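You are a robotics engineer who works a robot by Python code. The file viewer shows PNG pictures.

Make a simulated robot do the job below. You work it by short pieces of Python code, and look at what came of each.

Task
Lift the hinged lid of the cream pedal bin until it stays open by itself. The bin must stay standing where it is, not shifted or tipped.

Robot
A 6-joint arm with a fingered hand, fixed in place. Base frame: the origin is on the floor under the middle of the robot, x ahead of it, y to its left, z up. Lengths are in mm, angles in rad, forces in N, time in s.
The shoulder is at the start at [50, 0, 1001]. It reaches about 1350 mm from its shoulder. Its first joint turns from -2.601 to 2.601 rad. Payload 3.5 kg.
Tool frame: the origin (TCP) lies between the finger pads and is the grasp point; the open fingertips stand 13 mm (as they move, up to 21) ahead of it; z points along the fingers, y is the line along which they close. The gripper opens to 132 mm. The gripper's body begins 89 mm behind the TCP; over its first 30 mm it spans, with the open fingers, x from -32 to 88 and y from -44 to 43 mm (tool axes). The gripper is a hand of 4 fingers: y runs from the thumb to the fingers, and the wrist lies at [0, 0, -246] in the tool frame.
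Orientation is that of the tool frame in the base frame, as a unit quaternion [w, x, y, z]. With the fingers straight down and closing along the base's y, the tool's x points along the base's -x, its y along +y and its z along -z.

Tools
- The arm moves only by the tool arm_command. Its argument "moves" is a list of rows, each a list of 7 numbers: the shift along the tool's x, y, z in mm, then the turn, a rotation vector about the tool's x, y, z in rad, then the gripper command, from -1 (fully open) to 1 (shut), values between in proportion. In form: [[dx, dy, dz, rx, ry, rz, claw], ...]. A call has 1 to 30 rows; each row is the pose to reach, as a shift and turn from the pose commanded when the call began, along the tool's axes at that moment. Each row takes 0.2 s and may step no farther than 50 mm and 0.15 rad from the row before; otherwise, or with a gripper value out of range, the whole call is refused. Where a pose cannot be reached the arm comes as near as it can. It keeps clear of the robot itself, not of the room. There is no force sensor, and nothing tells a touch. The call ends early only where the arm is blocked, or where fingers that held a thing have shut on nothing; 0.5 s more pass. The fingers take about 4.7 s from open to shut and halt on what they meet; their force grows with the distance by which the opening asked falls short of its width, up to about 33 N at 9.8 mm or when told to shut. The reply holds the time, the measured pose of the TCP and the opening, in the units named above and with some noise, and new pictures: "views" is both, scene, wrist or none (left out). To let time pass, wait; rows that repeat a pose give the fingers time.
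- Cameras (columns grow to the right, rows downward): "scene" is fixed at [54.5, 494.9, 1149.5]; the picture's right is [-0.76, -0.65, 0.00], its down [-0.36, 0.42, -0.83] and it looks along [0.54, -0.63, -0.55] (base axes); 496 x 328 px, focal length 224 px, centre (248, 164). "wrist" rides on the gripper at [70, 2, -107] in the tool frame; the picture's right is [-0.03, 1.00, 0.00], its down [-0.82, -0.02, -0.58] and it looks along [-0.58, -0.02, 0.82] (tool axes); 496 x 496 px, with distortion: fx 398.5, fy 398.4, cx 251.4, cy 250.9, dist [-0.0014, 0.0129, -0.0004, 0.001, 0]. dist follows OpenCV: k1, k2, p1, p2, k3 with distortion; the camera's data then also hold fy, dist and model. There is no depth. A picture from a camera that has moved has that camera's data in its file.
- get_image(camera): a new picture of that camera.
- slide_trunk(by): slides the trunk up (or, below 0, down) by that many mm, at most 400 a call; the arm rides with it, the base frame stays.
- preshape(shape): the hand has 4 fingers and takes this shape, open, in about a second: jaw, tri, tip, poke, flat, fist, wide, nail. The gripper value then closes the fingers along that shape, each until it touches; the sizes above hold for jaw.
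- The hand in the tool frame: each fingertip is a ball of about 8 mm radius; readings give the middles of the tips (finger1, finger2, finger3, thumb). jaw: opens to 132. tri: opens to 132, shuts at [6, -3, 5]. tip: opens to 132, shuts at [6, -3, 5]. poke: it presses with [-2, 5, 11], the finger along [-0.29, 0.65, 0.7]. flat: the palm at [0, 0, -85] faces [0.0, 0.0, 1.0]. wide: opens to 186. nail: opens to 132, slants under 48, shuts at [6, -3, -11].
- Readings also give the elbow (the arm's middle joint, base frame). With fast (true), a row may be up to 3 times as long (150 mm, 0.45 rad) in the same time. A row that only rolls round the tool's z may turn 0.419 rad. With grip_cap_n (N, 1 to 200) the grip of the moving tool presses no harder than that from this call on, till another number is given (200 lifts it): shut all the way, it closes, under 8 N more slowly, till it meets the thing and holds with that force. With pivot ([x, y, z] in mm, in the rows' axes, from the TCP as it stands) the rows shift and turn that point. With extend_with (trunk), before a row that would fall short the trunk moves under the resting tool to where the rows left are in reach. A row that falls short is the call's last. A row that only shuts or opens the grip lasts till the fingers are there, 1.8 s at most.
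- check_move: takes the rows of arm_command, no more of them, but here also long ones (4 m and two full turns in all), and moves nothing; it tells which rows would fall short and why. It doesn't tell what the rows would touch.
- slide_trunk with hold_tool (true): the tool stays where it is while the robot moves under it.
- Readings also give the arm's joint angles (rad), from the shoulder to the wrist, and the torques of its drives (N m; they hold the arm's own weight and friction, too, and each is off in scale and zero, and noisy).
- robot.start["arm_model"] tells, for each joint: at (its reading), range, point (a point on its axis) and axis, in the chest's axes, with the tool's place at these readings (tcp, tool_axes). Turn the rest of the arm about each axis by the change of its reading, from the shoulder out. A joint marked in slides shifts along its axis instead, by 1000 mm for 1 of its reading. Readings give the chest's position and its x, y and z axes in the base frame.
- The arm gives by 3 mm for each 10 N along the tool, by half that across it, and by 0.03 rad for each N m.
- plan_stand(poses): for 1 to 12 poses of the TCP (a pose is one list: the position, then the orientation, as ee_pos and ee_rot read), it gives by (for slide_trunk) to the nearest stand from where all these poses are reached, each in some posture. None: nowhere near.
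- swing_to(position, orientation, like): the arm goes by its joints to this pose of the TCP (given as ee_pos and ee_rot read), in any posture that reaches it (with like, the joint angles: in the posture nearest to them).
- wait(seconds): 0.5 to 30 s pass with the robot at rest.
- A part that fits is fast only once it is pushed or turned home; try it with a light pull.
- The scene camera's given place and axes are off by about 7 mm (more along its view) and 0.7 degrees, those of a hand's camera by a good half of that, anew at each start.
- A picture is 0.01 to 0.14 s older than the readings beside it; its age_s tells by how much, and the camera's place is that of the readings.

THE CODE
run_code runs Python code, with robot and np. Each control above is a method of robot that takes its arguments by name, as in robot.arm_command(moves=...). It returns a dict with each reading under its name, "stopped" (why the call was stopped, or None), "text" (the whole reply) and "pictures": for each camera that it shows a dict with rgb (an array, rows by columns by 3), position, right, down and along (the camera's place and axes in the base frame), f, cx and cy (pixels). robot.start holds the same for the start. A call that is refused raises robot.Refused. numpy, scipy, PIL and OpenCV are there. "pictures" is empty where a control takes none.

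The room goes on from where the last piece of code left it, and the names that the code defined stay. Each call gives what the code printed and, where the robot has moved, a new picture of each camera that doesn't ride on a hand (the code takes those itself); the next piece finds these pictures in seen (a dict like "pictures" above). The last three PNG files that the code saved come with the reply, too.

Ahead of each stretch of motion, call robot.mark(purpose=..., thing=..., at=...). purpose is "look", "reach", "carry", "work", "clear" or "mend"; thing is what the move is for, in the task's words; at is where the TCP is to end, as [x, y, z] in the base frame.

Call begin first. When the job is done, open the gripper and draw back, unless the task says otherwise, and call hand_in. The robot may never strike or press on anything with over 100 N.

Request:
begin()

```text
The code runs in /workdir/runs/start0.
time_s: 0.0
ee_pos: [666.7, -293.2, 753.9]
ee_rot: [0.001, -0.001, 1.0, 0.0]
opening: 132.0
shape: jaw
fingertips: [[17.7, 73.5, 5.1], [-18.3, 74.5, 5.1], [-18.2, -74.8, 4.3], [18.3, -73.6, 5.2]]
joint angles: [0.443, 0.0, 0.101, 0.101, 0.0, -1.569, -2.016]
joint torques: [-0.12, -0.01, 0.05, 0.09, -0.03, -0.01, -0.01]
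elbow: [580.4, -251.5, 998.3]
trunk travel left (down, up): [-666.0, 304.0]
chest position: [0.3, 0.1, 1001.5]
chest axes: [[1.0, 0.0004, 0.0], [-0.0004, 1.0, 0.0], [0.0, 0.0, 1.0]]
at 0 s; pictures: scene
```

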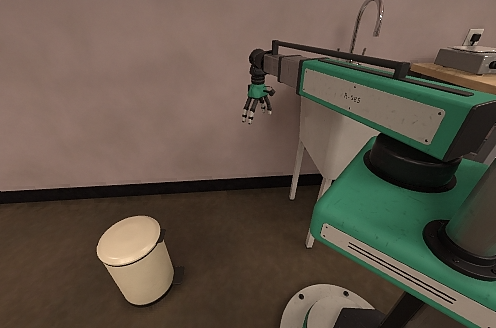

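```python
from PIL import Image
import cv2
s=robot.start
for k,v in s.items():
    if k not in('pictures',): print(k,':',v)
p=robot.get_image(camera='scene')
print(p.keys())
sc=p['pictures']['scene']
print({k:v for k,v in sc.items() if k!='rgb'})
im=Image.fromarray(sc['rgb'])
im.resize((1488,984),Image.BICUBIC).save('scene.png')
im.crop((80,200,200,320)).resize((960,960),Image.BICUBIC).save('crop.png')
w=robot.get_image(camera='wrist')['pictures']['wrist']
print({k:v for k,v in w.items() if k!='rgb'})
Image.fromarray(w['rgb']).resize((992,992),Image.BICUBIC).save('wrist.png')
```

```text
stopped : None
text : time_s: 0.0
ee_pos: [666.7, -293.2, 753.9]
ee_rot: [0.001, -0.001, 1.0, 0.0]
opening: 132.0
shape: jaw
fingertips: [[17.7, 73.5, 5.1], [-18.3, 74.5, 5.1], [-18.2, -74.8, 4.3], [18.3, -73.6, 5.2]]
joint angles: [0.443, 0.0, 0.101, 0.101, 0.0, -1.569, -2.016]
joint torques: [-0.12, -0.01, 0.05, 0.09, -0.03, -0.01, -0.01]
elbow: [580.4, -251.5, 998.3]
trunk travel left (down, up): [-666.0, 304.0]
chest position: [0.3, 0.1, 1001.5]
chest axes: [[1.0, 0.0004, 0.0], [-0.0004, 1.0, 0.0], [0.0, 0.0, 1.0]]
time_s : 0.0
ee_pos : [666.7, -293.2, 753.9]
ee_rot : [0.001, -0.001, 1.0, 0.0]
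opening : 132.0
shape : jaw
fingertips : [[17.7, 73.5, 5.1], [-18.3, 74.5, 5.1], [-18.2, -74.8, 4.3], [18.3, -73.6, 5.2]]
joint angles : [0.443, 0.0, 0.101, 0.101, 0.0, -1.569, -2.016]
joint torques : [-0.12, -0.01, 0.05, 0.09, -0.03, -0.01, -0.01]
elbow : [580.4, -251.5, 998.3]
trunk travel left (down, up) : [-666.0, 304.0]
chest position : [0.3, 0.1, 1001.5]
chest axes : [[1.0, 0.0004, 0.0], [-0.0004, 1.0, 0.0], [0.0, 0.0, 1.0]]
arm_model : {'at': [0.44401, 0.00017, 0.10158, 0.10158, 0.00035, -1.56957, -2.01551], 'range': [[-2.56563, 2.56563], [0.0, 0.0], [0.0, 0.31416], [0.0, 0.31416], [-2.86234, 2.86234], [-2.00713, 2.00713], [-3.00197, 3.00197]], 'point': [[50.0, 0.0, -110.0], [50.0, 0.0, 0.0], [466.8, -198.3, 0.0], [576.5, -250.5, 0.0], [576.5, -250.5, 0.0], [666.9, -293.5, 0.0], [666.9, -293.5, -65.0]], 'axis': [[0.0, 0.0, -1.0], [0.0, 0.0, 0.0], [0.903, -0.4296, 0.0], [0.903, -0.4296, 0.0], [0.903, -0.4296, 0.0], [-0.4296, -0.903, -0.0004], [0.0013, -0.0001, -1.0]], 'slides': [False, False, True, True, False, False, False], 'tcp': [667.2, -293.5, -246.3], 'tool_axes': [[-1.0, -0.0007, -0.0013], [-0.0007, 1.0, -0.0001], [0.0013, -0.0001, -1.0]]}
dict_keys(['stopped', 'text', 'taken', 'pictures'])
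{'position': array([  54.5,  494.9, 1149.5]), 'right': array([-0.7584, -0.6518,  0.    ]), 'down': array([-0.36  ,  0.4189, -0.8336]), 'along': array([ 0.5433, -0.6322, -0.5523]), 'f': 223.7, 'cx': 248.0, 'cy': 164.0, 'age_s': 0.066}
{'position': array([ 596.9, -291.7,  861.2]), 'right': array([0.0233, 0.9997, 0.0018]), 'down': array([ 0.8149, -0.0201,  0.5792]), 'along': array([ 0.5791, -0.0121, -0.8151]), 'f': 398.5, 'cx': 251.4, 'cy': 250.9, 'fy': 398.4, 'dist': array([-0.0014,  0.0129, -0.0004,  0.001 ,  0.    ]), 'model': 'radial', 'age_s': 0.055}
at 0 s; pictures: scene.png, crop.png, wrist.png
```

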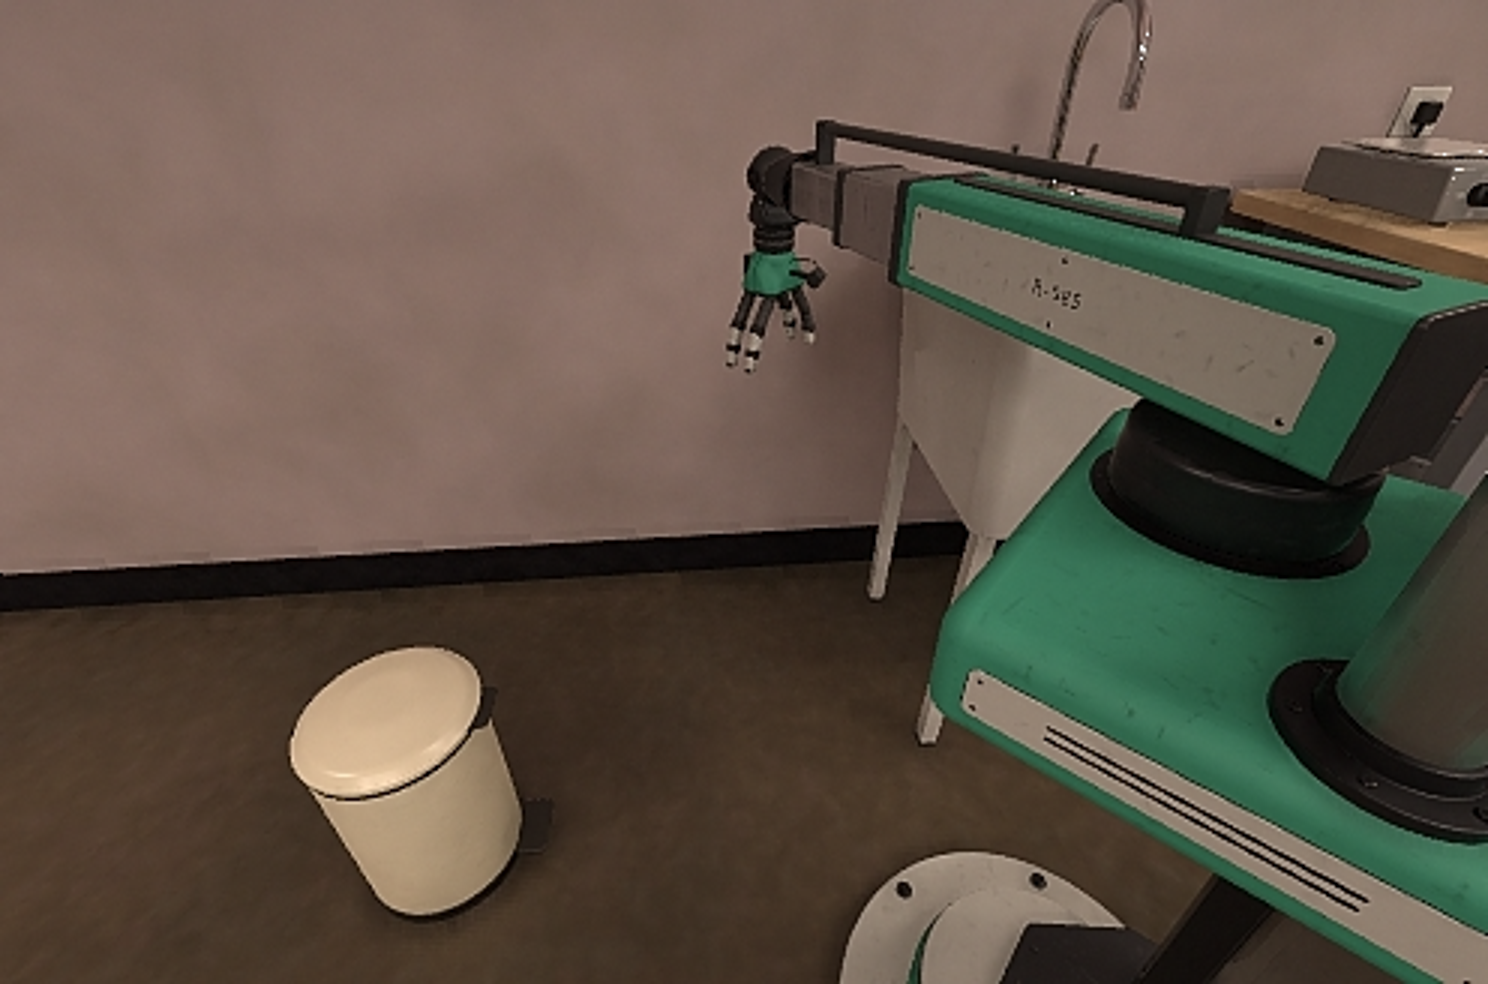

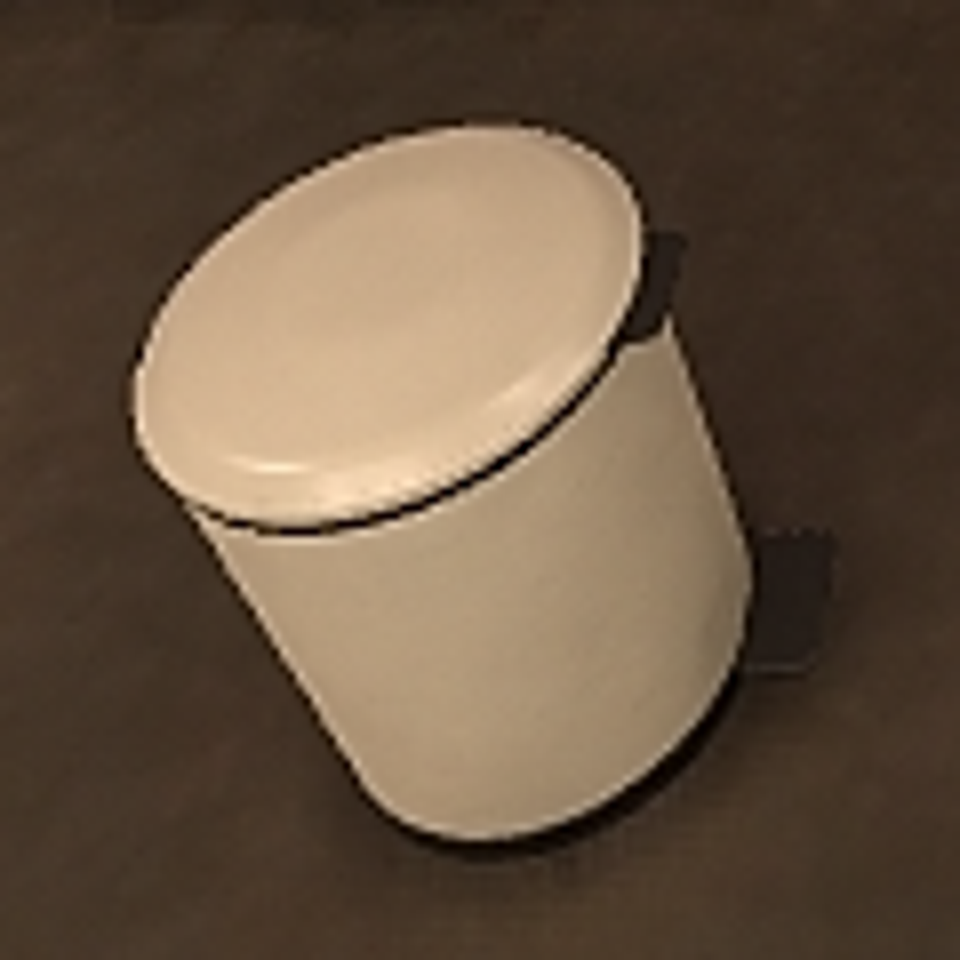

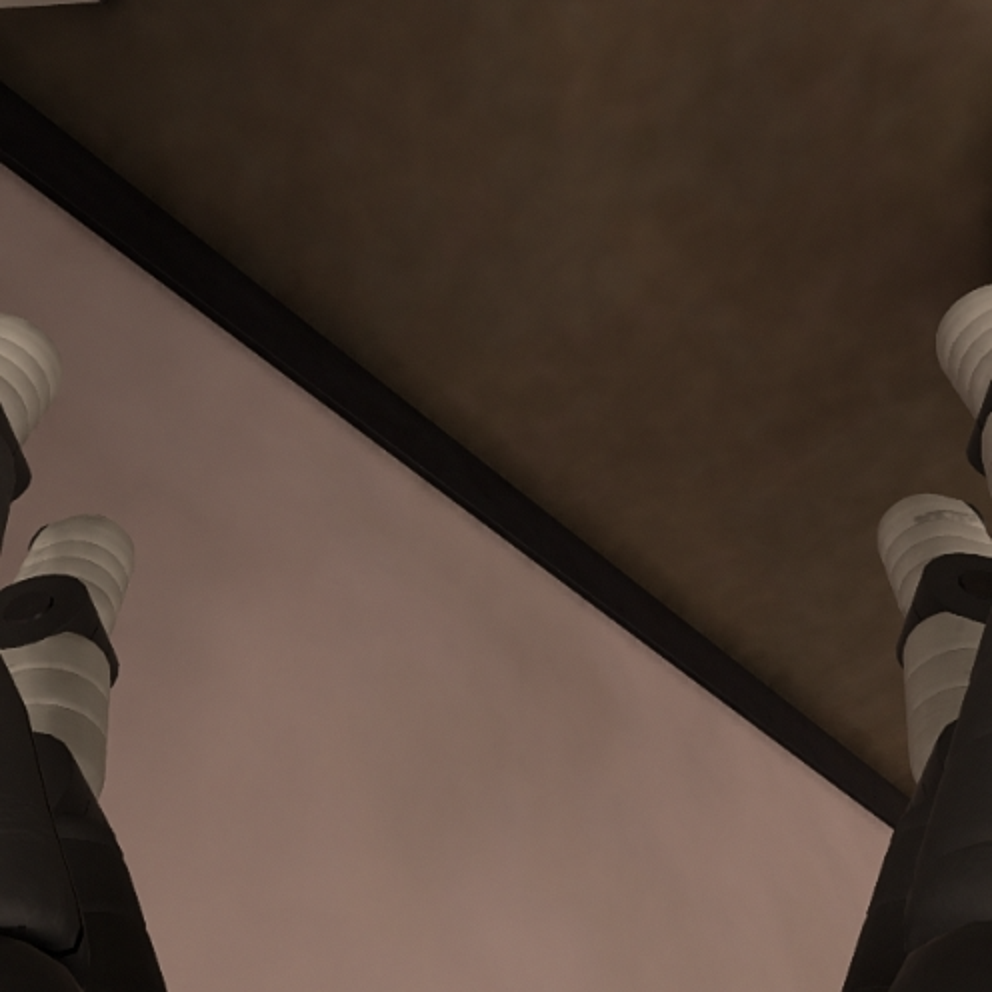

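```python
def avg(cam,n=12):
    L=[robot.get_image(camera=cam)['pictures'][cam] for _ in range(n)]
    d=dict(L[-1]); d['rgb']=np.mean([l['rgb'].astype(float) for l in L],0); return d
S0=avg('scene',16)
def crop(d,box,k,name,gam=0.6):
    a=(np.clip(d['rgb']/255.,0,1)**gam*255).astype(np.uint8)
    Image.fromarray(a).crop(box).resize(((box[2]-box[0])*k,(box[3]-box[1])*k),Image.BICUBIC).save(name)
crop(S0,(80,200,200,320),9,'crop.png')
def ray(c,u,v):
    x=(u-c['cx'])/c['f']; y=(v-c['cy'])/c.get('fy',c['f'])
    if 'dist' in c:
        K=np.array([[c['f'],0,c['cx']],[0,c['fy'],c['cy']],[0,0,1]])
        x,y=cv2.undistortPoints(np.array([[[u,v]]],float),K,np.array(c['dist']))[0,0]
    d=c['along']+x*c['right']+y*c['down']; return d/np.linalg.norm(d)
def onz(c,u,v,z):
    d=ray(c,u,v); return c['position']+d*(z-c['position'][2])/d[2]
def proj(c,P):
    P=np.atleast_2d(P)-c['position']
    z=P@c['along']; x=P@c['right']/z; y=P@c['down']/z
    if 'dist' in c:
        k1,k2,p1,p2,k3=c['dist']; r2=x*x+y*y; f=1+k1*r2+k2*r2*r2+k3*r2**3
        x,y=x*f+2*p1*x*y+p2*(r2+2*x*x), y*f+p1*(r2+2*y*y)+2*p2*x*y
    return np.c_[c['cx']+c['f']*x,c['cy']+c.get('fy',c['f'])*y]
def C(x,y): return (80+x/8,200+y/8)
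lid=[(133,400),(165,305),(250,208),(370,142),(490,122),(590,150),(643,240),(620,330),(560,410),(440,490),(300,523),(190,495)]
bot=[(390,830),(480,858),(580,835),(680,770),(735,690)]
def circ(P):
    A=np.c_[2*P[:,:2],np.ones(len(P))]; b=(P[:,:2]**2).sum(1); x=np.linalg.lstsq(A,b,rcond=None)[0]
    r=np.sqrt(x[2]+x[0]**2+x[1]**2); return x[:2],r,np.round(np.linalg.norm(P[:,:2]-x[:2],axis=1)-r,1)
print(circ(np.array([onz(S0,*C(*p),0) for p in bot])))
for z in (250,280,300,320,350,400):
    print(z,circ(np.array([onz(S0,*C(*p),z) for p in lid])), onz(S0,*C(683,238),z),onz(S0,*C(660,338),z))
for p in [(835,538),(810,668),(750,668)]: print(onz(S0,*C(*p),20))
for p in [(0,203),(290,188)]: print('wall',onz(S0,*p,0))
```

```text
(array([853.57669273, 347.28521034]), np.float64(125.13016691267276), array([ 0.3, -0.2, -0.8,  1.3, -0.6]))
250 (array([952.72020851, 330.7871708 ]), np.float64(144.2443343940143), array([-2.8, -3.2,  2.1,  4.5,  1.5, -3.1, -3.7, -1.5,  2.3,  4. ,  1.9,
       -2.4])) [864.08112163 192.17899324 250.        ] [808.34223303 242.76708818 250.        ]
280 (array([922.76289194, 336.26063925]), np.float64(139.43351723801524), array([-2.7, -3.1,  2. ,  4.4,  1.5, -3. , -3.6, -1.4,  2.2,  3.8,  1.9,
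       -2.3])) [837.08008367 202.27530253 280.        ] [783.20019079 251.17619029 280.        ]
300 (array([902.79134756, 339.90961822]), np.float64(136.22630580068085), array([-2.6, -3. ,  2. ,  4.3,  1.4, -2.9, -3.5, -1.4,  2.2,  3.7,  1.8,
       -2.3])) [819.07939169 209.00617539 300.        ] [766.4388293  256.78225837 300.        ]
320 (array([882.81980317, 343.55859719]), np.float64(133.019094363347), array([-2.5, -3. ,  1.9,  4.2,  1.4, -2.9, -3.4, -1.3,  2.1,  3.6,  1.8,
       -2.2])) [801.07869972 215.73704824 320.        ] [749.67746781 262.38832645 320.        ]
350 (array([852.8624866 , 349.03206565]), np.float64(128.20827720734795), array([-2.4, -2.9,  1.9,  4. ,  1.3, -2.8, -3.3, -1.3,  2. ,  3.5,  1.7,
       -2.1])) [774.07766175 225.83335753 350.        ] [724.53542558 270.79742857 350.        ]
400 (array([802.93362565, 358.15451308]), np.float64(120.19024861401672), array([-2.3, -2.7,  1.8,  3.8,  1.3, -2.6, -3.1, -1.2,  1.9,  3.3,  1.6,
       -2. ])) [729.07593181 242.66053967 400.        ] [682.63202185 284.81259876 400.        ]
[769.10044571 189.37521297  20.        ]
[708.11124344 252.68243016  20.        ]
[736.89982744 277.42451752  20.        ]
wall [2231.66729296  764.19487413    0.        ]
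wall [ 703.44158516 -776.22522522    0.        ]
at 0 s; pictures: crop.png
```

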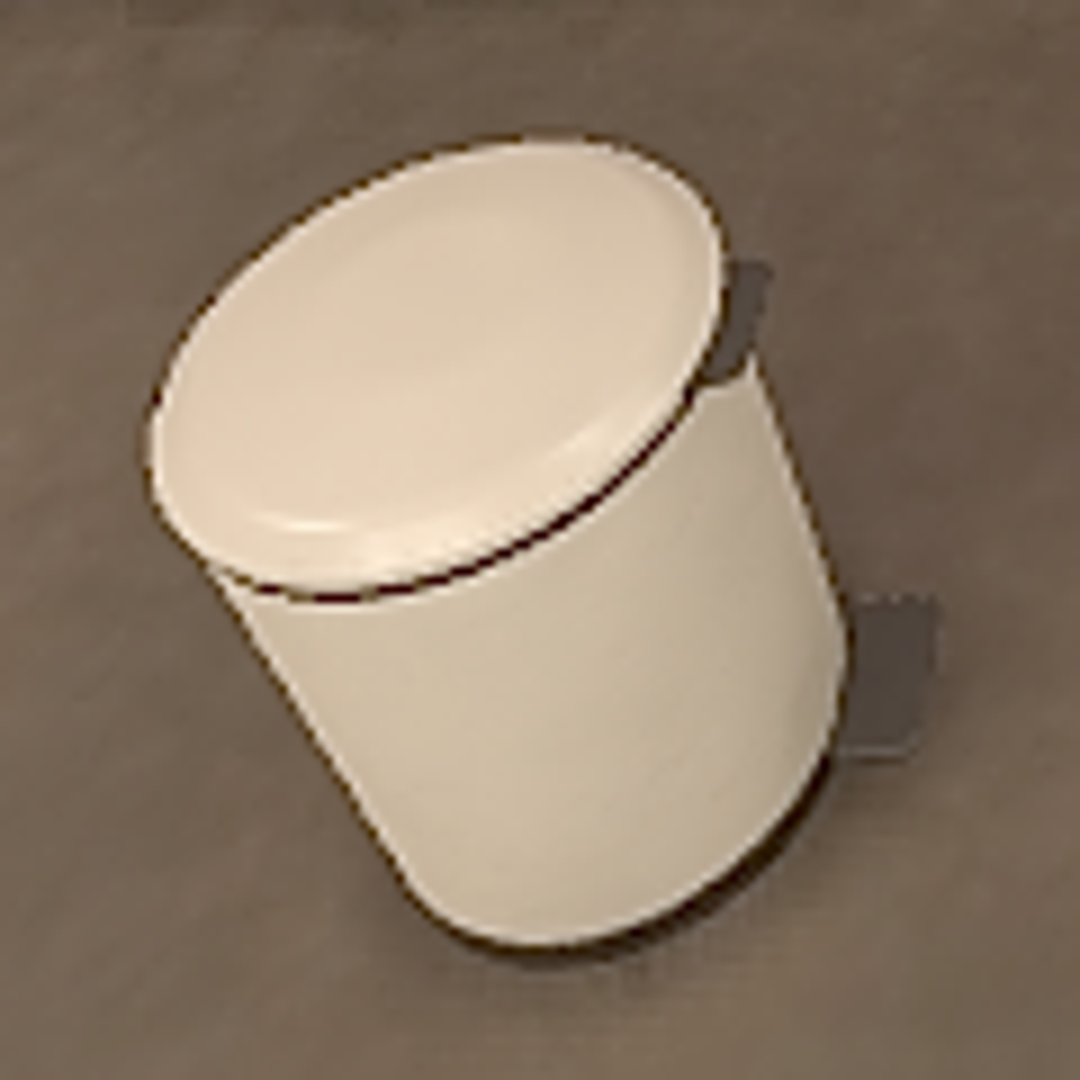

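```python
from scipy.spatial.transform import Rotation as R, Slerp
def q2R(q): return R.from_quat([q[1],q[2],q[3],q[0]])
def R2q(r):
    q=r.as_quat(); return [float(q[3]),float(q[0]),float(q[1]),float(q[2])]
def ori(yaw,pitch):
    yaw,pitch=np.radians([yaw,pitch])
    z=np.array([np.cos(yaw)*np.cos(pitch),np.sin(yaw)*np.cos(pitch),-np.sin(pitch)])
    x=np.array([-np.sin(yaw),np.cos(yaw),0]); y=np.cross(z,x)
    return R.from_matrix(np.c_[x,y,z])
cmdP=np.array(s['ee_pos']); cmdR=q2R(s['ee_rot'])
def rows(poses,P0=None,R0=None):
    P0=cmdP if P0 is None else P0; R0=cmdR if R0 is None else R0
    return [[*map(float,R0.inv().apply(P-P0)),*map(float,(R0.inv()*Q).as_rotvec()),float(g)] for P,Q,g in poses]
print(robot.check_move(moves=[[0,0,50*i,0,0,0,-1] for i in range(1,9)])['text'])
fw=np.array([np.cos(np.radians(44)),np.sin(np.radians(44)),0]); up=np.array([0,0,1.])
tab=np.array([749,248,350.])
P1=tab-fw*130+up*140; R1=ori(50,30)
sl=Slerp([0,1],R.concatenate([cmdR,R1]))
print((cmdR.inv()*R1).magnitude(),np.linalg.norm(P1-cmdP))
poses=[(cmdP+(P1-cmdP)*t,sl(t),-1) for t in np.linspace(0,1,17)[1:]]
print(robot.check_move(moves=rows(poses)))
print(robot.plan_stand(poses=[[*P1,*R2q(R1)]]))
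print(robot.plan_stand(poses=[[*(tab+up*15),*R2q(ori(44,0))]]))
print(robot.plan_stand(poses=[[*(tab+up*280+fw*330),*R2q(ori(44,20))]]))
```

```text
would fall short: row 1, 2, 3, 4, 5, 6, 7, 8 (row 1: the arm can't take that pose from this posture; short by 50.0 mm and 0.0 rad; the last pose is in reach with the trunk moved by -400.0 mm; with extend_with the robot looks for a place from which the rows are in reach)
fingertips at the last pose, as now bent (base frame): [[650.0, -220.0, 349.0], [686.0, -220.0, 349.0], [686.0, -368.0, 349.0], [650.0, -368.0, 349.0]]
1.2407115766871124 522.5655349602833
{'stopped': None, 'text': "would fall short: row 1, 2, 3, 4, 5, 6, 7, 8, 9, 10, 11, 12, 13, 14, 15, 16 (row 1: the arm can't take that pose from this posture; short by 31.0 mm and 0.07 rad; no clear posture reaches the last pose from here; with extend_with the robot looks for a place from which the rows are in reach)\nfingertips at the last pose, as now bent (base frame): [[669.0, 201.0, 552.0], [697.0, 177.0, 552.0], [649.0, 121.0, 424.0], [622.0, 144.0, 424.0]]", 'would fall short': "row 1, 2, 3, 4, 5, 6, 7, 8, 9, 10, 11, 12, 13, 14, 15, 16 (row 1: the arm can't take that pose from this posture; short by 31.0 mm and 0.07 rad; no clear posture reaches the last pose from here; with extend_with the robot looks for a place from which the rows are in reach)", 'fingertips at the last pose, as now bent (base frame)': [[669.0, 201.0, 552.0], [697.0, 177.0, 552.0], [649.0, 121.0, 424.0], [622.0, 144.0, 424.0]], 'pictures': {}}
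{'stopped': None, 'text': 'by: None', 'by': None, 'pictures': {}}
{'stopped': None, 'text': 'by: None', 'by': None, 'pictures': {}}
{'stopped': None, 'text': 'by: None', 'by': None, 'pictures': {}}
at 0 s; pictures: scene
```

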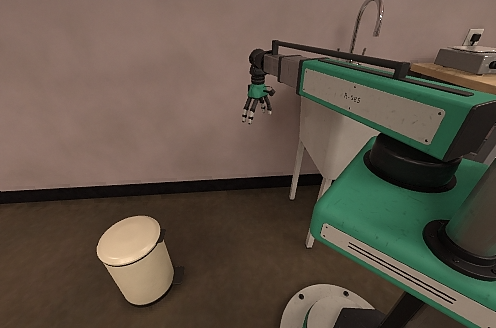

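```python
for dz in (2,5,10,20,30,45,137,-20):
    print(dz,robot.check_move(moves=[[0,0,dz,0,0,0,-1]])['would fall short'])
W0=cmdP-cmdR.apply([0,0,246.3]); print(W0)
W1=P1-R1.apply([0,0,246.3]); print(W1); W1h=W1.copy(); W1h[2]=W0[2]
poses=[(W0+(W1h-W0)*t+sl(t).apply([0,0,246.3]),sl(t),-1) for t in np.linspace(0,1,17)[1:]]
print(robot.check_move(moves=rows(poses))['text'])
for dz in (0,-100,-300,-350,-375,-387,-400,-410,-425,-450,-500,-550,-600):
    print(dz,robot.plan_stand(poses=[[*(poses[-1][0]+up*dz),*R2q(R1)]])['text'])
```

```text
Traceback (most recent call last):
  File "code4", line 3, in <module>
    print(dz,robot.check_move(moves=[[0,0,dz,0,0,0,-1]])['would fall short'])
             ~~~~~~~~~~~~~~~~~~~~~~~~~~~~~~~~~~~~~~~~~~~^^^^^^^^^^^^^^^^^^^^
KeyError: 'would fall short'
at 0 s; pictures: scene
```

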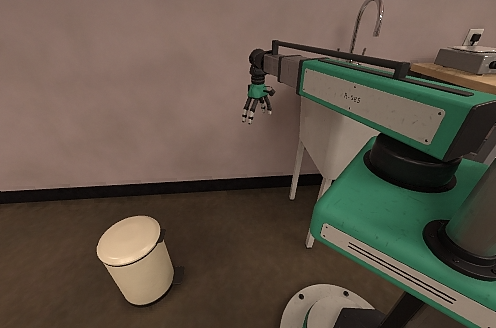

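```python
for dz in (2,5,10,20,30,45,137,-20):
    print(dz,robot.check_move(moves=[[0,0,dz,0,0,0,-1]])['text'])
W0=cmdP-cmdR.apply([0,0,246.3]); print(W0)
W1=P1-R1.apply([0,0,246.3]); print(W1); W1h=W1.copy(); W1h[2]=W0[2]
poses=[(W0+(W1h-W0)*t+sl(t).apply([0,0,246.3]),sl(t),-1) for t in np.linspace(0,1,17)[1:]]
print(robot.check_move(moves=rows(poses))['text'])
for dz in (0,-100,-300,-350,-375,-387,-400,-410,-425,-450,-500,-550,-600):
    print(dz,robot.plan_stand(poses=[[*(poses[-1][0]+up*dz),*R2q(R1)]])['text'])
```

```text
2 every row is in reach
fingertips at the last pose, as now bent (base frame): [[649.0, -220.0, 747.0], [685.0, -219.0, 747.0], [685.0, -367.0, 747.0], [649.0, -368.0, 747.0]]
5 would fall short: row 1 (row 1: the arm can't take that pose from this posture; short by 5.0 mm and 0.0 rad; no clear posture reaches the last pose from here; with extend_with the robot looks for a place from which the rows are in reach)
fingertips at the last pose, as now bent (base frame): [[649.0, -220.0, 744.0], [685.0, -219.0, 744.0], [685.0, -367.0, 744.0], [649.0, -368.0, 744.0]]
10 would fall short: row 1 (row 1: the arm can't take that pose from this posture; short by 10.0 mm and 0.0 rad; no clear posture reaches the last pose from here; with extend_with the robot looks for a place from which the rows are in reach)
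fingertips at the last pose, as now bent (base frame): [[649.0, -220.0, 739.0], [685.0, -219.0, 739.0], [685.0, -367.0, 739.0], [649.0, -368.0, 739.0]]
20 would fall short: row 1 (row 1: the arm can't take that pose from this posture; short by 20.0 mm and 0.0 rad; no clear posture reaches the last pose from here; with extend_with the robot looks for a place from which the rows are in reach)
fingertips at the last pose, as now bent (base frame): [[649.0, -220.0, 729.0], [685.0, -219.0, 729.0], [685.0, -367.0, 729.0], [649.0, -368.0, 729.0]]
30 would fall short: row 1 (row 1: the arm can't take that pose from this posture; short by 30.0 mm and 0.0 rad; no clear posture reaches the last pose from here; with extend_with the robot looks for a place from which the rows are in reach)
fingertips at the last pose, as now bent (base frame): [[649.0, -220.0, 719.0], [685.0, -219.0, 719.0], [685.0, -367.0, 719.0], [649.0, -368.0, 719.0]]
45 would fall short: row 1 (row 1: the arm can't take that pose from this posture; short by 45.0 mm and 0.0 rad; no clear posture reaches the last pose from here; with extend_with the robot looks for a place from which the rows are in reach)
fingertips at the last pose, as now bent (base frame): [[649.0, -220.0, 704.0], [685.0, -219.0, 704.0], [685.0, -367.0, 704.0], [649.0, -368.0, 704.0]]
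137 would fall short: row 1 (row 1: the arm can't take that pose from this posture; short by 137.0 mm and 0.0 rad; no clear posture reaches the last pose from here; with extend_with the robot looks for a place from which the rows are in reach)
fingertips at the last pose, as now bent (base frame): [[649.0, -220.0, 612.0], [685.0, -220.0, 612.0], [685.0, -368.0, 612.0], [649.0, -368.0, 612.0]]
-20 would fall short: row 1 (row 1: the arm can't take that pose from this posture; short by 20.0 mm and 0.0 rad; no clear posture reaches the last pose from here; with extend_with the robot looks for a place from which the rows are in reach)
fingertips at the last pose, as now bent (base frame): [[649.0, -220.0, 769.0], [685.0, -219.0, 769.0], [685.0, -367.0, 769.0], [649.0, -368.0, 769.0]]
[ 666.20740099 -293.2004926  1000.1995074 ]
[518.37790663  -5.70444359 613.15      ]
would fall short: row 15, 16 (row 15: joint 2, 3 at its end (1 is at the shoulder); short by 17.0 mm and 0.052 rad; no clear posture reaches the last pose from here; with extend_with the robot looks for a place from which the rows are in reach)
fingertips at the last pose, as now bent (base frame): [[669.0, 201.0, 939.0], [697.0, 177.0, 939.0], [649.0, 121.0, 811.0], [622.0, 144.0, 811.0]]
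0 by: None
-100 by: None
-300 by: None
-350 by: None
-375 by: None
-387 by: None
-400 by: None
-410 by: None
-425 by: None
-450 by: None
-500 by: None
-550 by: None
-600 by: None
at 0 s; pictures: scene
```

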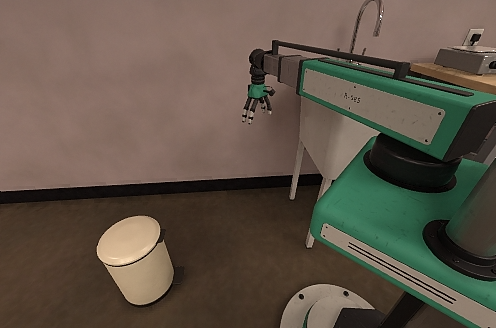

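```python
L=246.3
R1=ori(44,25)
tipT=np.array([0,-45,11.])
tip_pre=np.array([749,248,337.])-fw*62
W1=tip_pre-R1.apply(tipT+[0,0,L]); print(W1,np.hypot(W1[0]-50,W1[1]))
W1h=W1.copy(); W1h[2]=W0[2]
sl=Slerp([0,1],R.concatenate([cmdR,R1]))
G=-0.12
def ease(n): 
    t=np.linspace(0,1,n+1)[1:]; return np.clip(0.5-0.5*np.cos(np.pi*t),0,1)
poses=[(W0+(W1h-W0)*t+sl(t).apply([0,0,L]),sl(t),-1+(G+1)*min(1,(i+1)/15)) for i,t in enumerate(ease(20))]
rw=rows(poses)
a=np.array(rw); print(np.linalg.norm(np.diff(a[:,:3],axis=0),axis=1).max())
c=robot.check_move(moves=rw); print(c['text'])
if 'would fall short' not in c:
    robot.mark(purpose='reach',thing='lid of the cream pedal bin',at=[float(x) for x in W1+R1.apply([0,0,L])])
    r=robot.arm_command(moves=rw,views='wrist'); print(r['text'])
    cmdP,cmdR=poses[-1][:2]
    Wa=avg('wrist',6); crop(Wa,(0,0,496,496),2,'wrist.png')
    Sa=avg('scene',6); ra=r
```

```text
[550.33620704  56.15260518 486.52352916] 503.4773432275751
43.0218579937575
every row is in reach
fingertips at the last pose, as now bent (base frame): [[725.0, 249.0, 961.0], [750.0, 223.0, 961.0], [705.0, 179.0, 827.0], [680.0, 205.0, 827.0]]
time_s: 4.3
ee_pos: [712.4, 211.1, 897.0]
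ee_rot: [0.211, 0.33, 0.776, 0.494]
opening: 72.8
shape: jaw
fingertips: [[18.2, 44.8, 5.2], [-18.4, 45.0, 5.3], [-18.4, -44.2, 4.1], [18.1, -44.1, 6.0]]
joint angles: [-0.113, 0.0, 0.012, 0.012, 0.915, -0.768, -1.065]
joint torques: [-0.09, 0.0, 0.25, 0.13, 0.87, 0.45, -0.03]
elbow: [450.7, 42.9, 999.7]
joints allow a turn about the tool's z of: [4.014, -1.92]
trunk travel left (down, up): [-666.0, 304.0]
chest position: [0.2, 0.2, 1001.5]
chest axes: [[1.0, 0.0, 0.0001], [0.0, 1.0, -0.0001], [-0.0001, 0.0001, 1.0]]
at 4 s; pictures: scene, wrist.png
```

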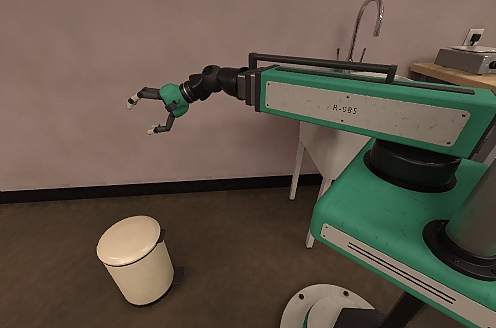

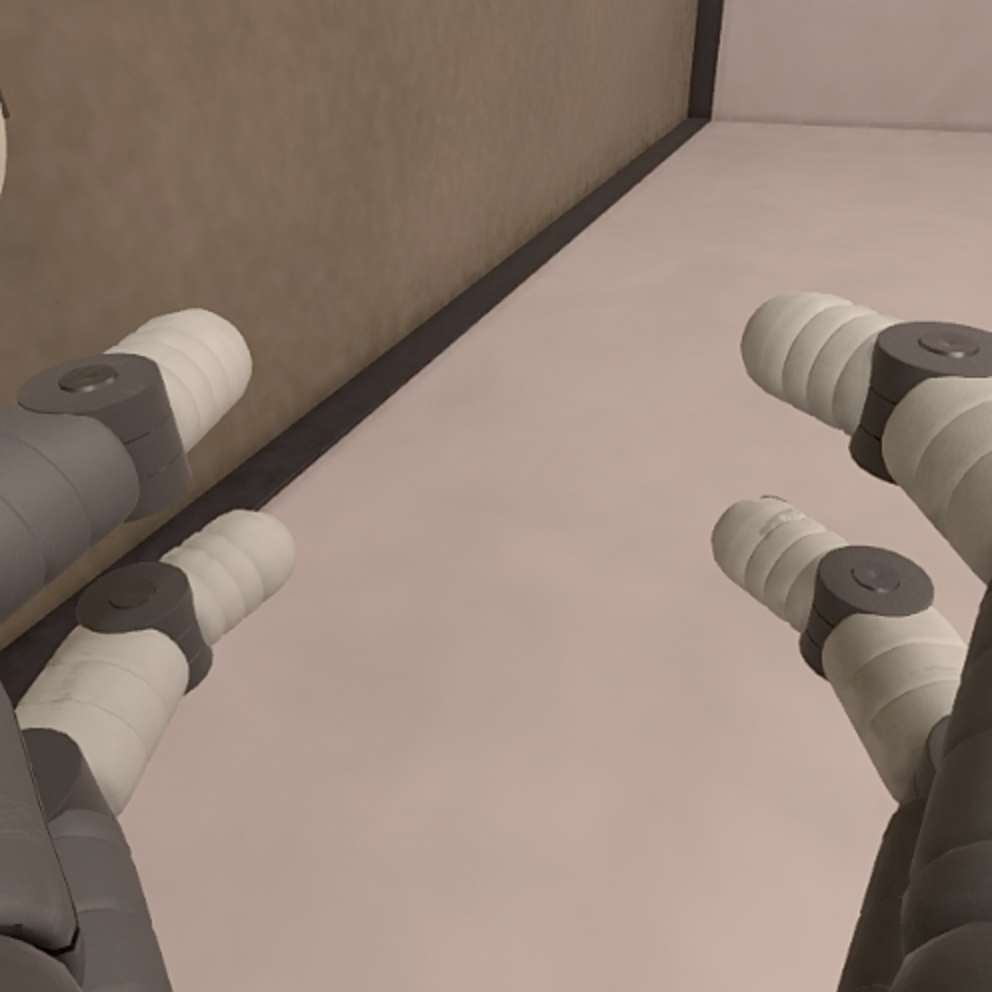

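```python
r=robot.slide_trunk(by=-390); print(r['text']); rb=r
Wb=avg('wrist',8); crop(Wb,(0,0,496,496),2,'wrist.png')
Sb=avg('scene',8); crop(Sb,(80,150,260,320),6,'crop.png')
print({k:v for k,v in Wb.items() if k!='rgb'})
```

```text
time_s: 9.2
ee_pos: [711.2, 211.5, 506.0]
ee_rot: [0.21, 0.33, 0.776, 0.494]
opening: 72.8
shape: jaw
fingertips: [[18.2, 44.8, 5.2], [-18.4, 45.0, 5.3], [-18.4, -44.2, 4.1], [18.1, -44.1, 6.0]]
joint angles: [-0.113, 0.0, 0.012, 0.012, 0.915, -0.768, -1.065]
joint torques: [-0.43, 0.0, 0.36, 0.3, 0.7, 0.31, 0.04]
elbow: [454.1, 45.4, 611.2]
trunk travel left (down, up): [-276.0, 694.0]
chest position: [1.6, -0.3, 611.5]
chest axes: [[1.0, 0.0, 0.0], [0.0, 1.0, 0.0], [0.0, 0.0, 1.0]]
{'position': array([595.5, 195.8, 554.1]), 'right': array([0.3228, 0.2755, 0.9055]), 'down': array([ 0.1826, -0.9568,  0.2261]), 'along': array([ 0.9287,  0.0924, -0.3592]), 'f': 398.5, 'cx': 251.4, 'cy': 250.9, 'fy': 398.4, 'dist': array([-0.0014,  0.0129, -0.0004,  0.001 ,  0.    ]), 'model': 'radial', 'age_s': 0.05}
at 9 s; pictures: scene, wrist.png, crop.png
```

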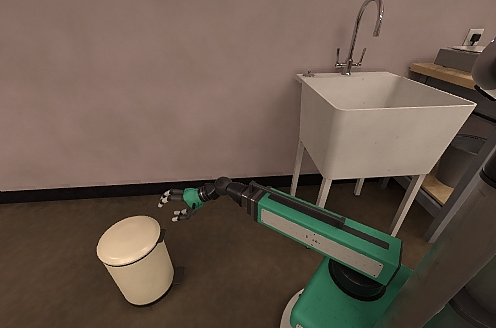

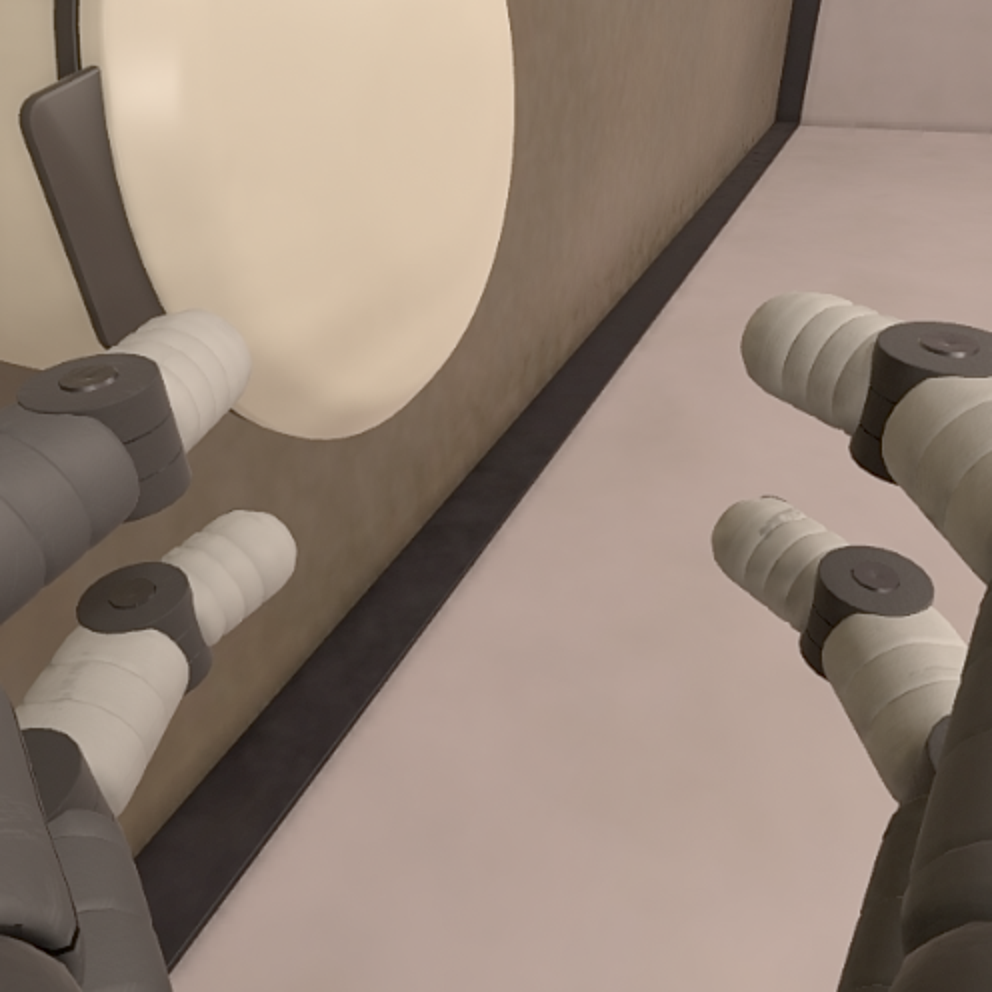

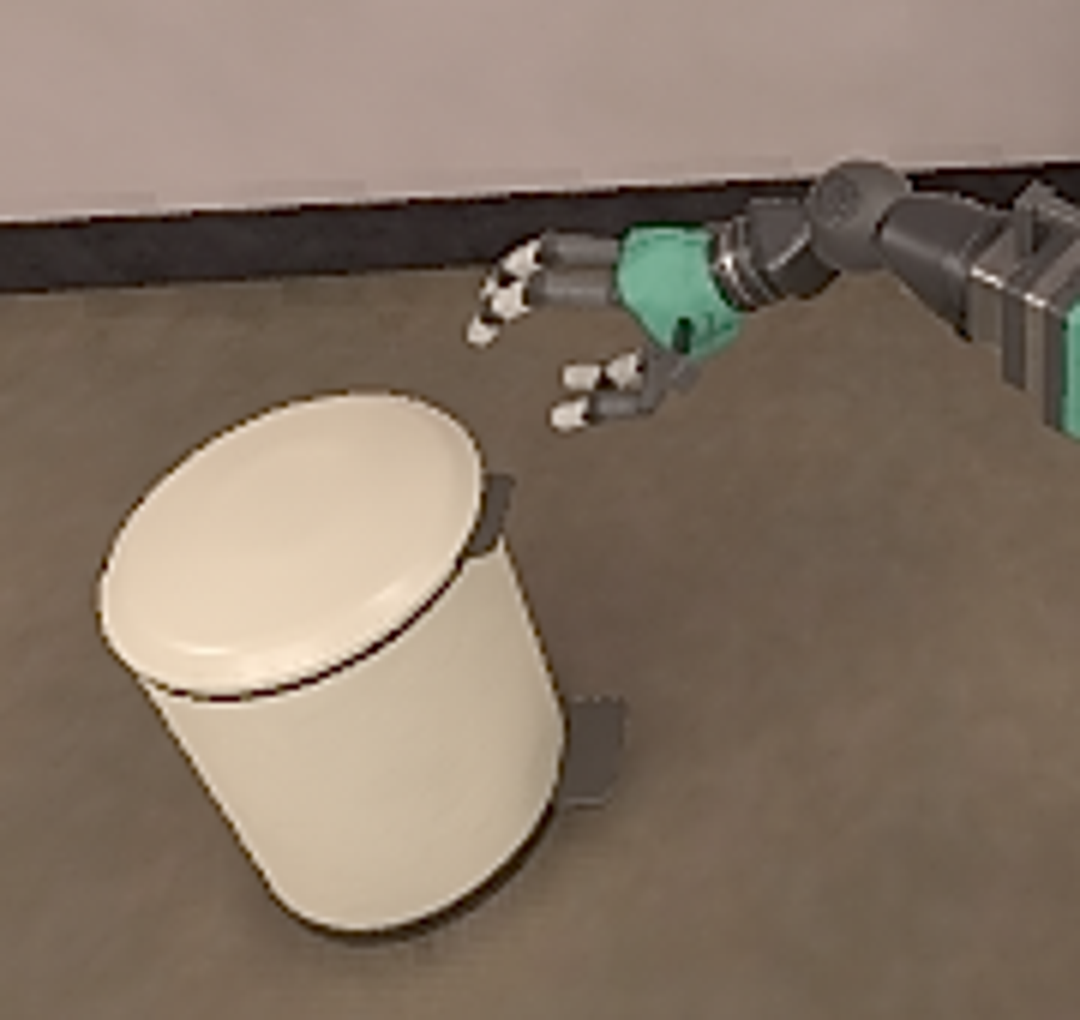

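```python
def tri(obs):
    A=np.zeros((3,3)); b=np.zeros(3)
    for c,u,v in obs:
        d=ray(c,u,v); M=np.eye(3)-np.outer(d,d); A+=M; b+=M@c['position']
    P=np.linalg.solve(A,b); return P.round(1),[ (proj(c,P)[0]-[u,v]).round(1) for c,u,v in obs]
def tips(r): return np.array(r['ee_pos'])+q2R(r['ee_rot']).apply(np.array(r['fingertips']))
print(tips(rb))
print('scene',(proj(Sb,tips(rb))-[80,150])*6)
print('scene wrist',(proj(Sb,np.array(rb['ee_pos'])+q2R(rb['ee_rot']).apply([0,0,-L]))-[80,150])*6)
print('wrist',proj(Wb,tips(rb))*2)
print(tri([(Wb,10,52),(S0,*C(660,338))]))
print(tri([(Wb,52,174),(S0,*C(685,236))]))
for z in (330,340,350,360):
    a,b=onz(Wb,10,61,z),onz(Wb,48.5,167,z); print(z,a,b,np.degrees(np.arctan2(*(a-b)[[1,0]]))-90)
crop(Wb,(0,0,140,200),6,'w1.png')
crop(Wa,(0,0,60,140),7,'w2.png')
```

```text
[[715.62688599 241.02840598 544.39004976]
 [741.14468521 214.79038322 544.52452733]
 [713.16282751 187.84952022 464.21708346]
 [689.11082853 215.36076028 463.50784738]]
scene [[479.97102826 335.60398576]
 [494.69405504 296.16370188]
 [576.11554307 380.45338045]
 [562.15366176 421.32186646]]
scene wrist [[864.08819619 222.91535562]]
wrist [[786.94278894 344.30929494]
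 [750.28538205 537.30039699]
 [245.00524507 551.35068714]
 [198.01054824 356.58415339]]
(array([718.8, 273. , 357.7]), [array([-1.3, -0.4]), array([-0.1, -0.1])])
(array([764. , 227.7, 359.3]), [array([2.9, 0.8]), array([0.2, 0.3])])
330 [738.42556985 279.8534818  330.        ] [782.85356527 235.40479216 330.        ] 44.98665913427533
340 [732.04781127 276.10276865 340.        ] [774.49329908 233.63751005 340.        ] 44.98665913427547
350 [725.67005269 272.35205549 350.        ] [766.13303289 231.87022793 350.        ] 44.98665913427533
360 [719.2922941  268.60134234 360.        ] [757.77276671 230.10294582 360.        ] 44.98665913427541
at 9 s; pictures: w1.png, w2.png
```

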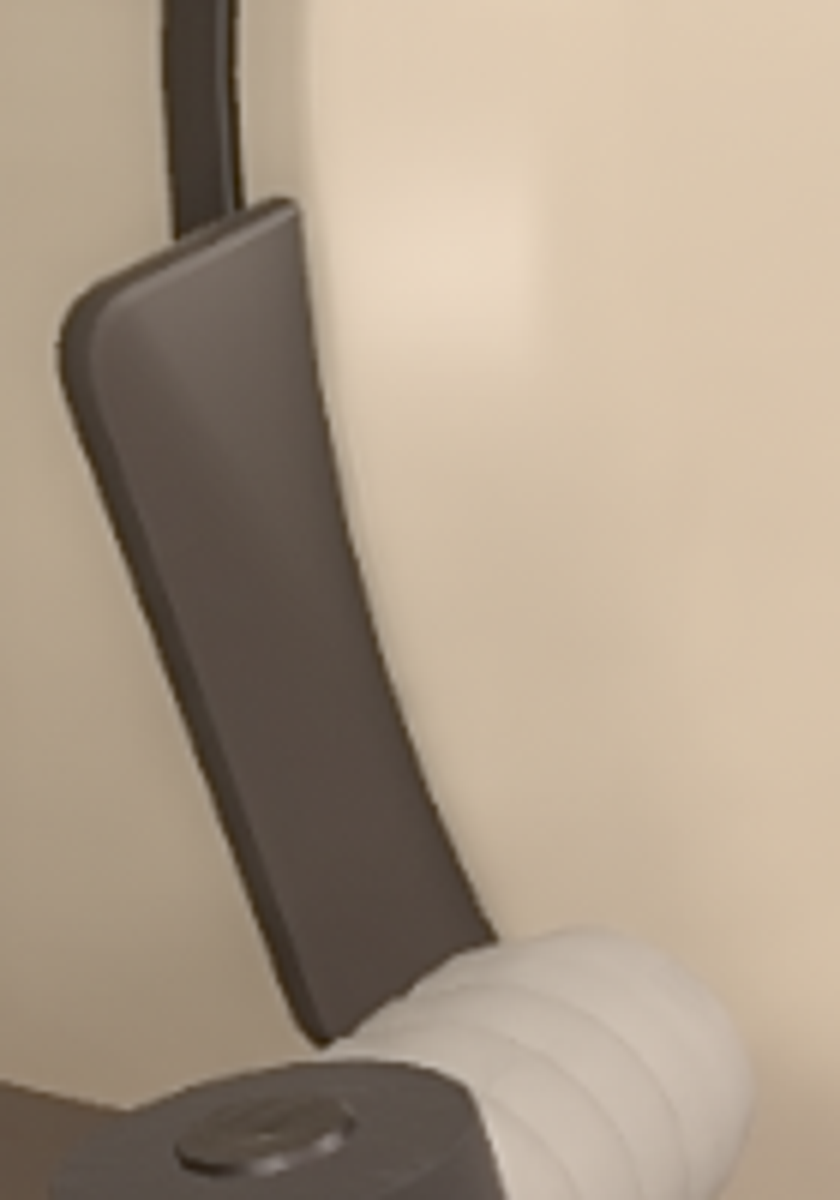

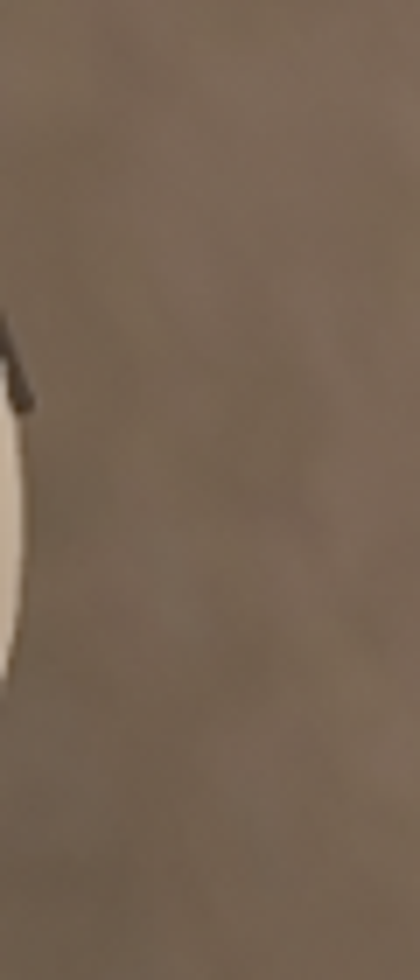

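```python
r=robot.slide_trunk(by=-123); print(r['text']); rc=r
Wc=avg('wrist',8); crop(Wc,(0,0,496,496),2,'wrist.png')
Sc=avg('scene',8); crop(Sc,(80,150,260,320),6,'crop.png')
crop(Wc,(120,0,320,200),6,'w1.png')
print({k:v for k,v in Wc.items() if k!='rgb'}); print(tips(rc))
```

```text
time_s: 11.1
ee_pos: [711.5, 211.2, 384.6]
ee_rot: [0.21, 0.33, 0.776, 0.494]
opening: 73.0
shape: jaw
fingertips: [[18.2, 44.8, 5.2], [-18.4, 45.0, 5.3], [-18.4, -44.2, 4.1], [18.1, -44.1, 6.0]]
joint angles: [-0.113, 0.0, 0.012, 0.012, 0.913, -0.768, -1.065]
joint torques: [-0.38, 0.0, 0.37, 0.3, 0.68, 0.34, 0.04]
elbow: [452.7, 48.2, 488.5]
trunk travel left (down, up): [-153.0, 817.0]
chest position: [0.9, -0.1, 488.3]
chest axes: [[1.0, 0.0, 0.0], [0.0, 1.0, 0.0], [0.0, 0.0, 1.0]]
{'position': array([595.5, 195.8, 431.1]), 'right': array([0.3246, 0.275 , 0.905 ]), 'down': array([ 0.1827, -0.957 ,  0.2253]), 'along': array([ 0.9281,  0.0922, -0.3608]), 'f': 398.5, 'cx': 251.4, 'cy': 250.9, 'fy': 398.4, 'dist': array([-0.0014,  0.0129, -0.0004,  0.001 ,  0.    ]), 'model': 'radial', 'age_s': 0.038}
[[715.92688599 240.72840598 422.99004976]
 [741.44468521 214.49038322 423.12452733]
 [713.46282751 187.54952022 342.81708346]
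 [689.41082853 215.06076028 342.10784738]]
at 11 s; pictures: scene, wrist.png, crop.png, w1.png
```

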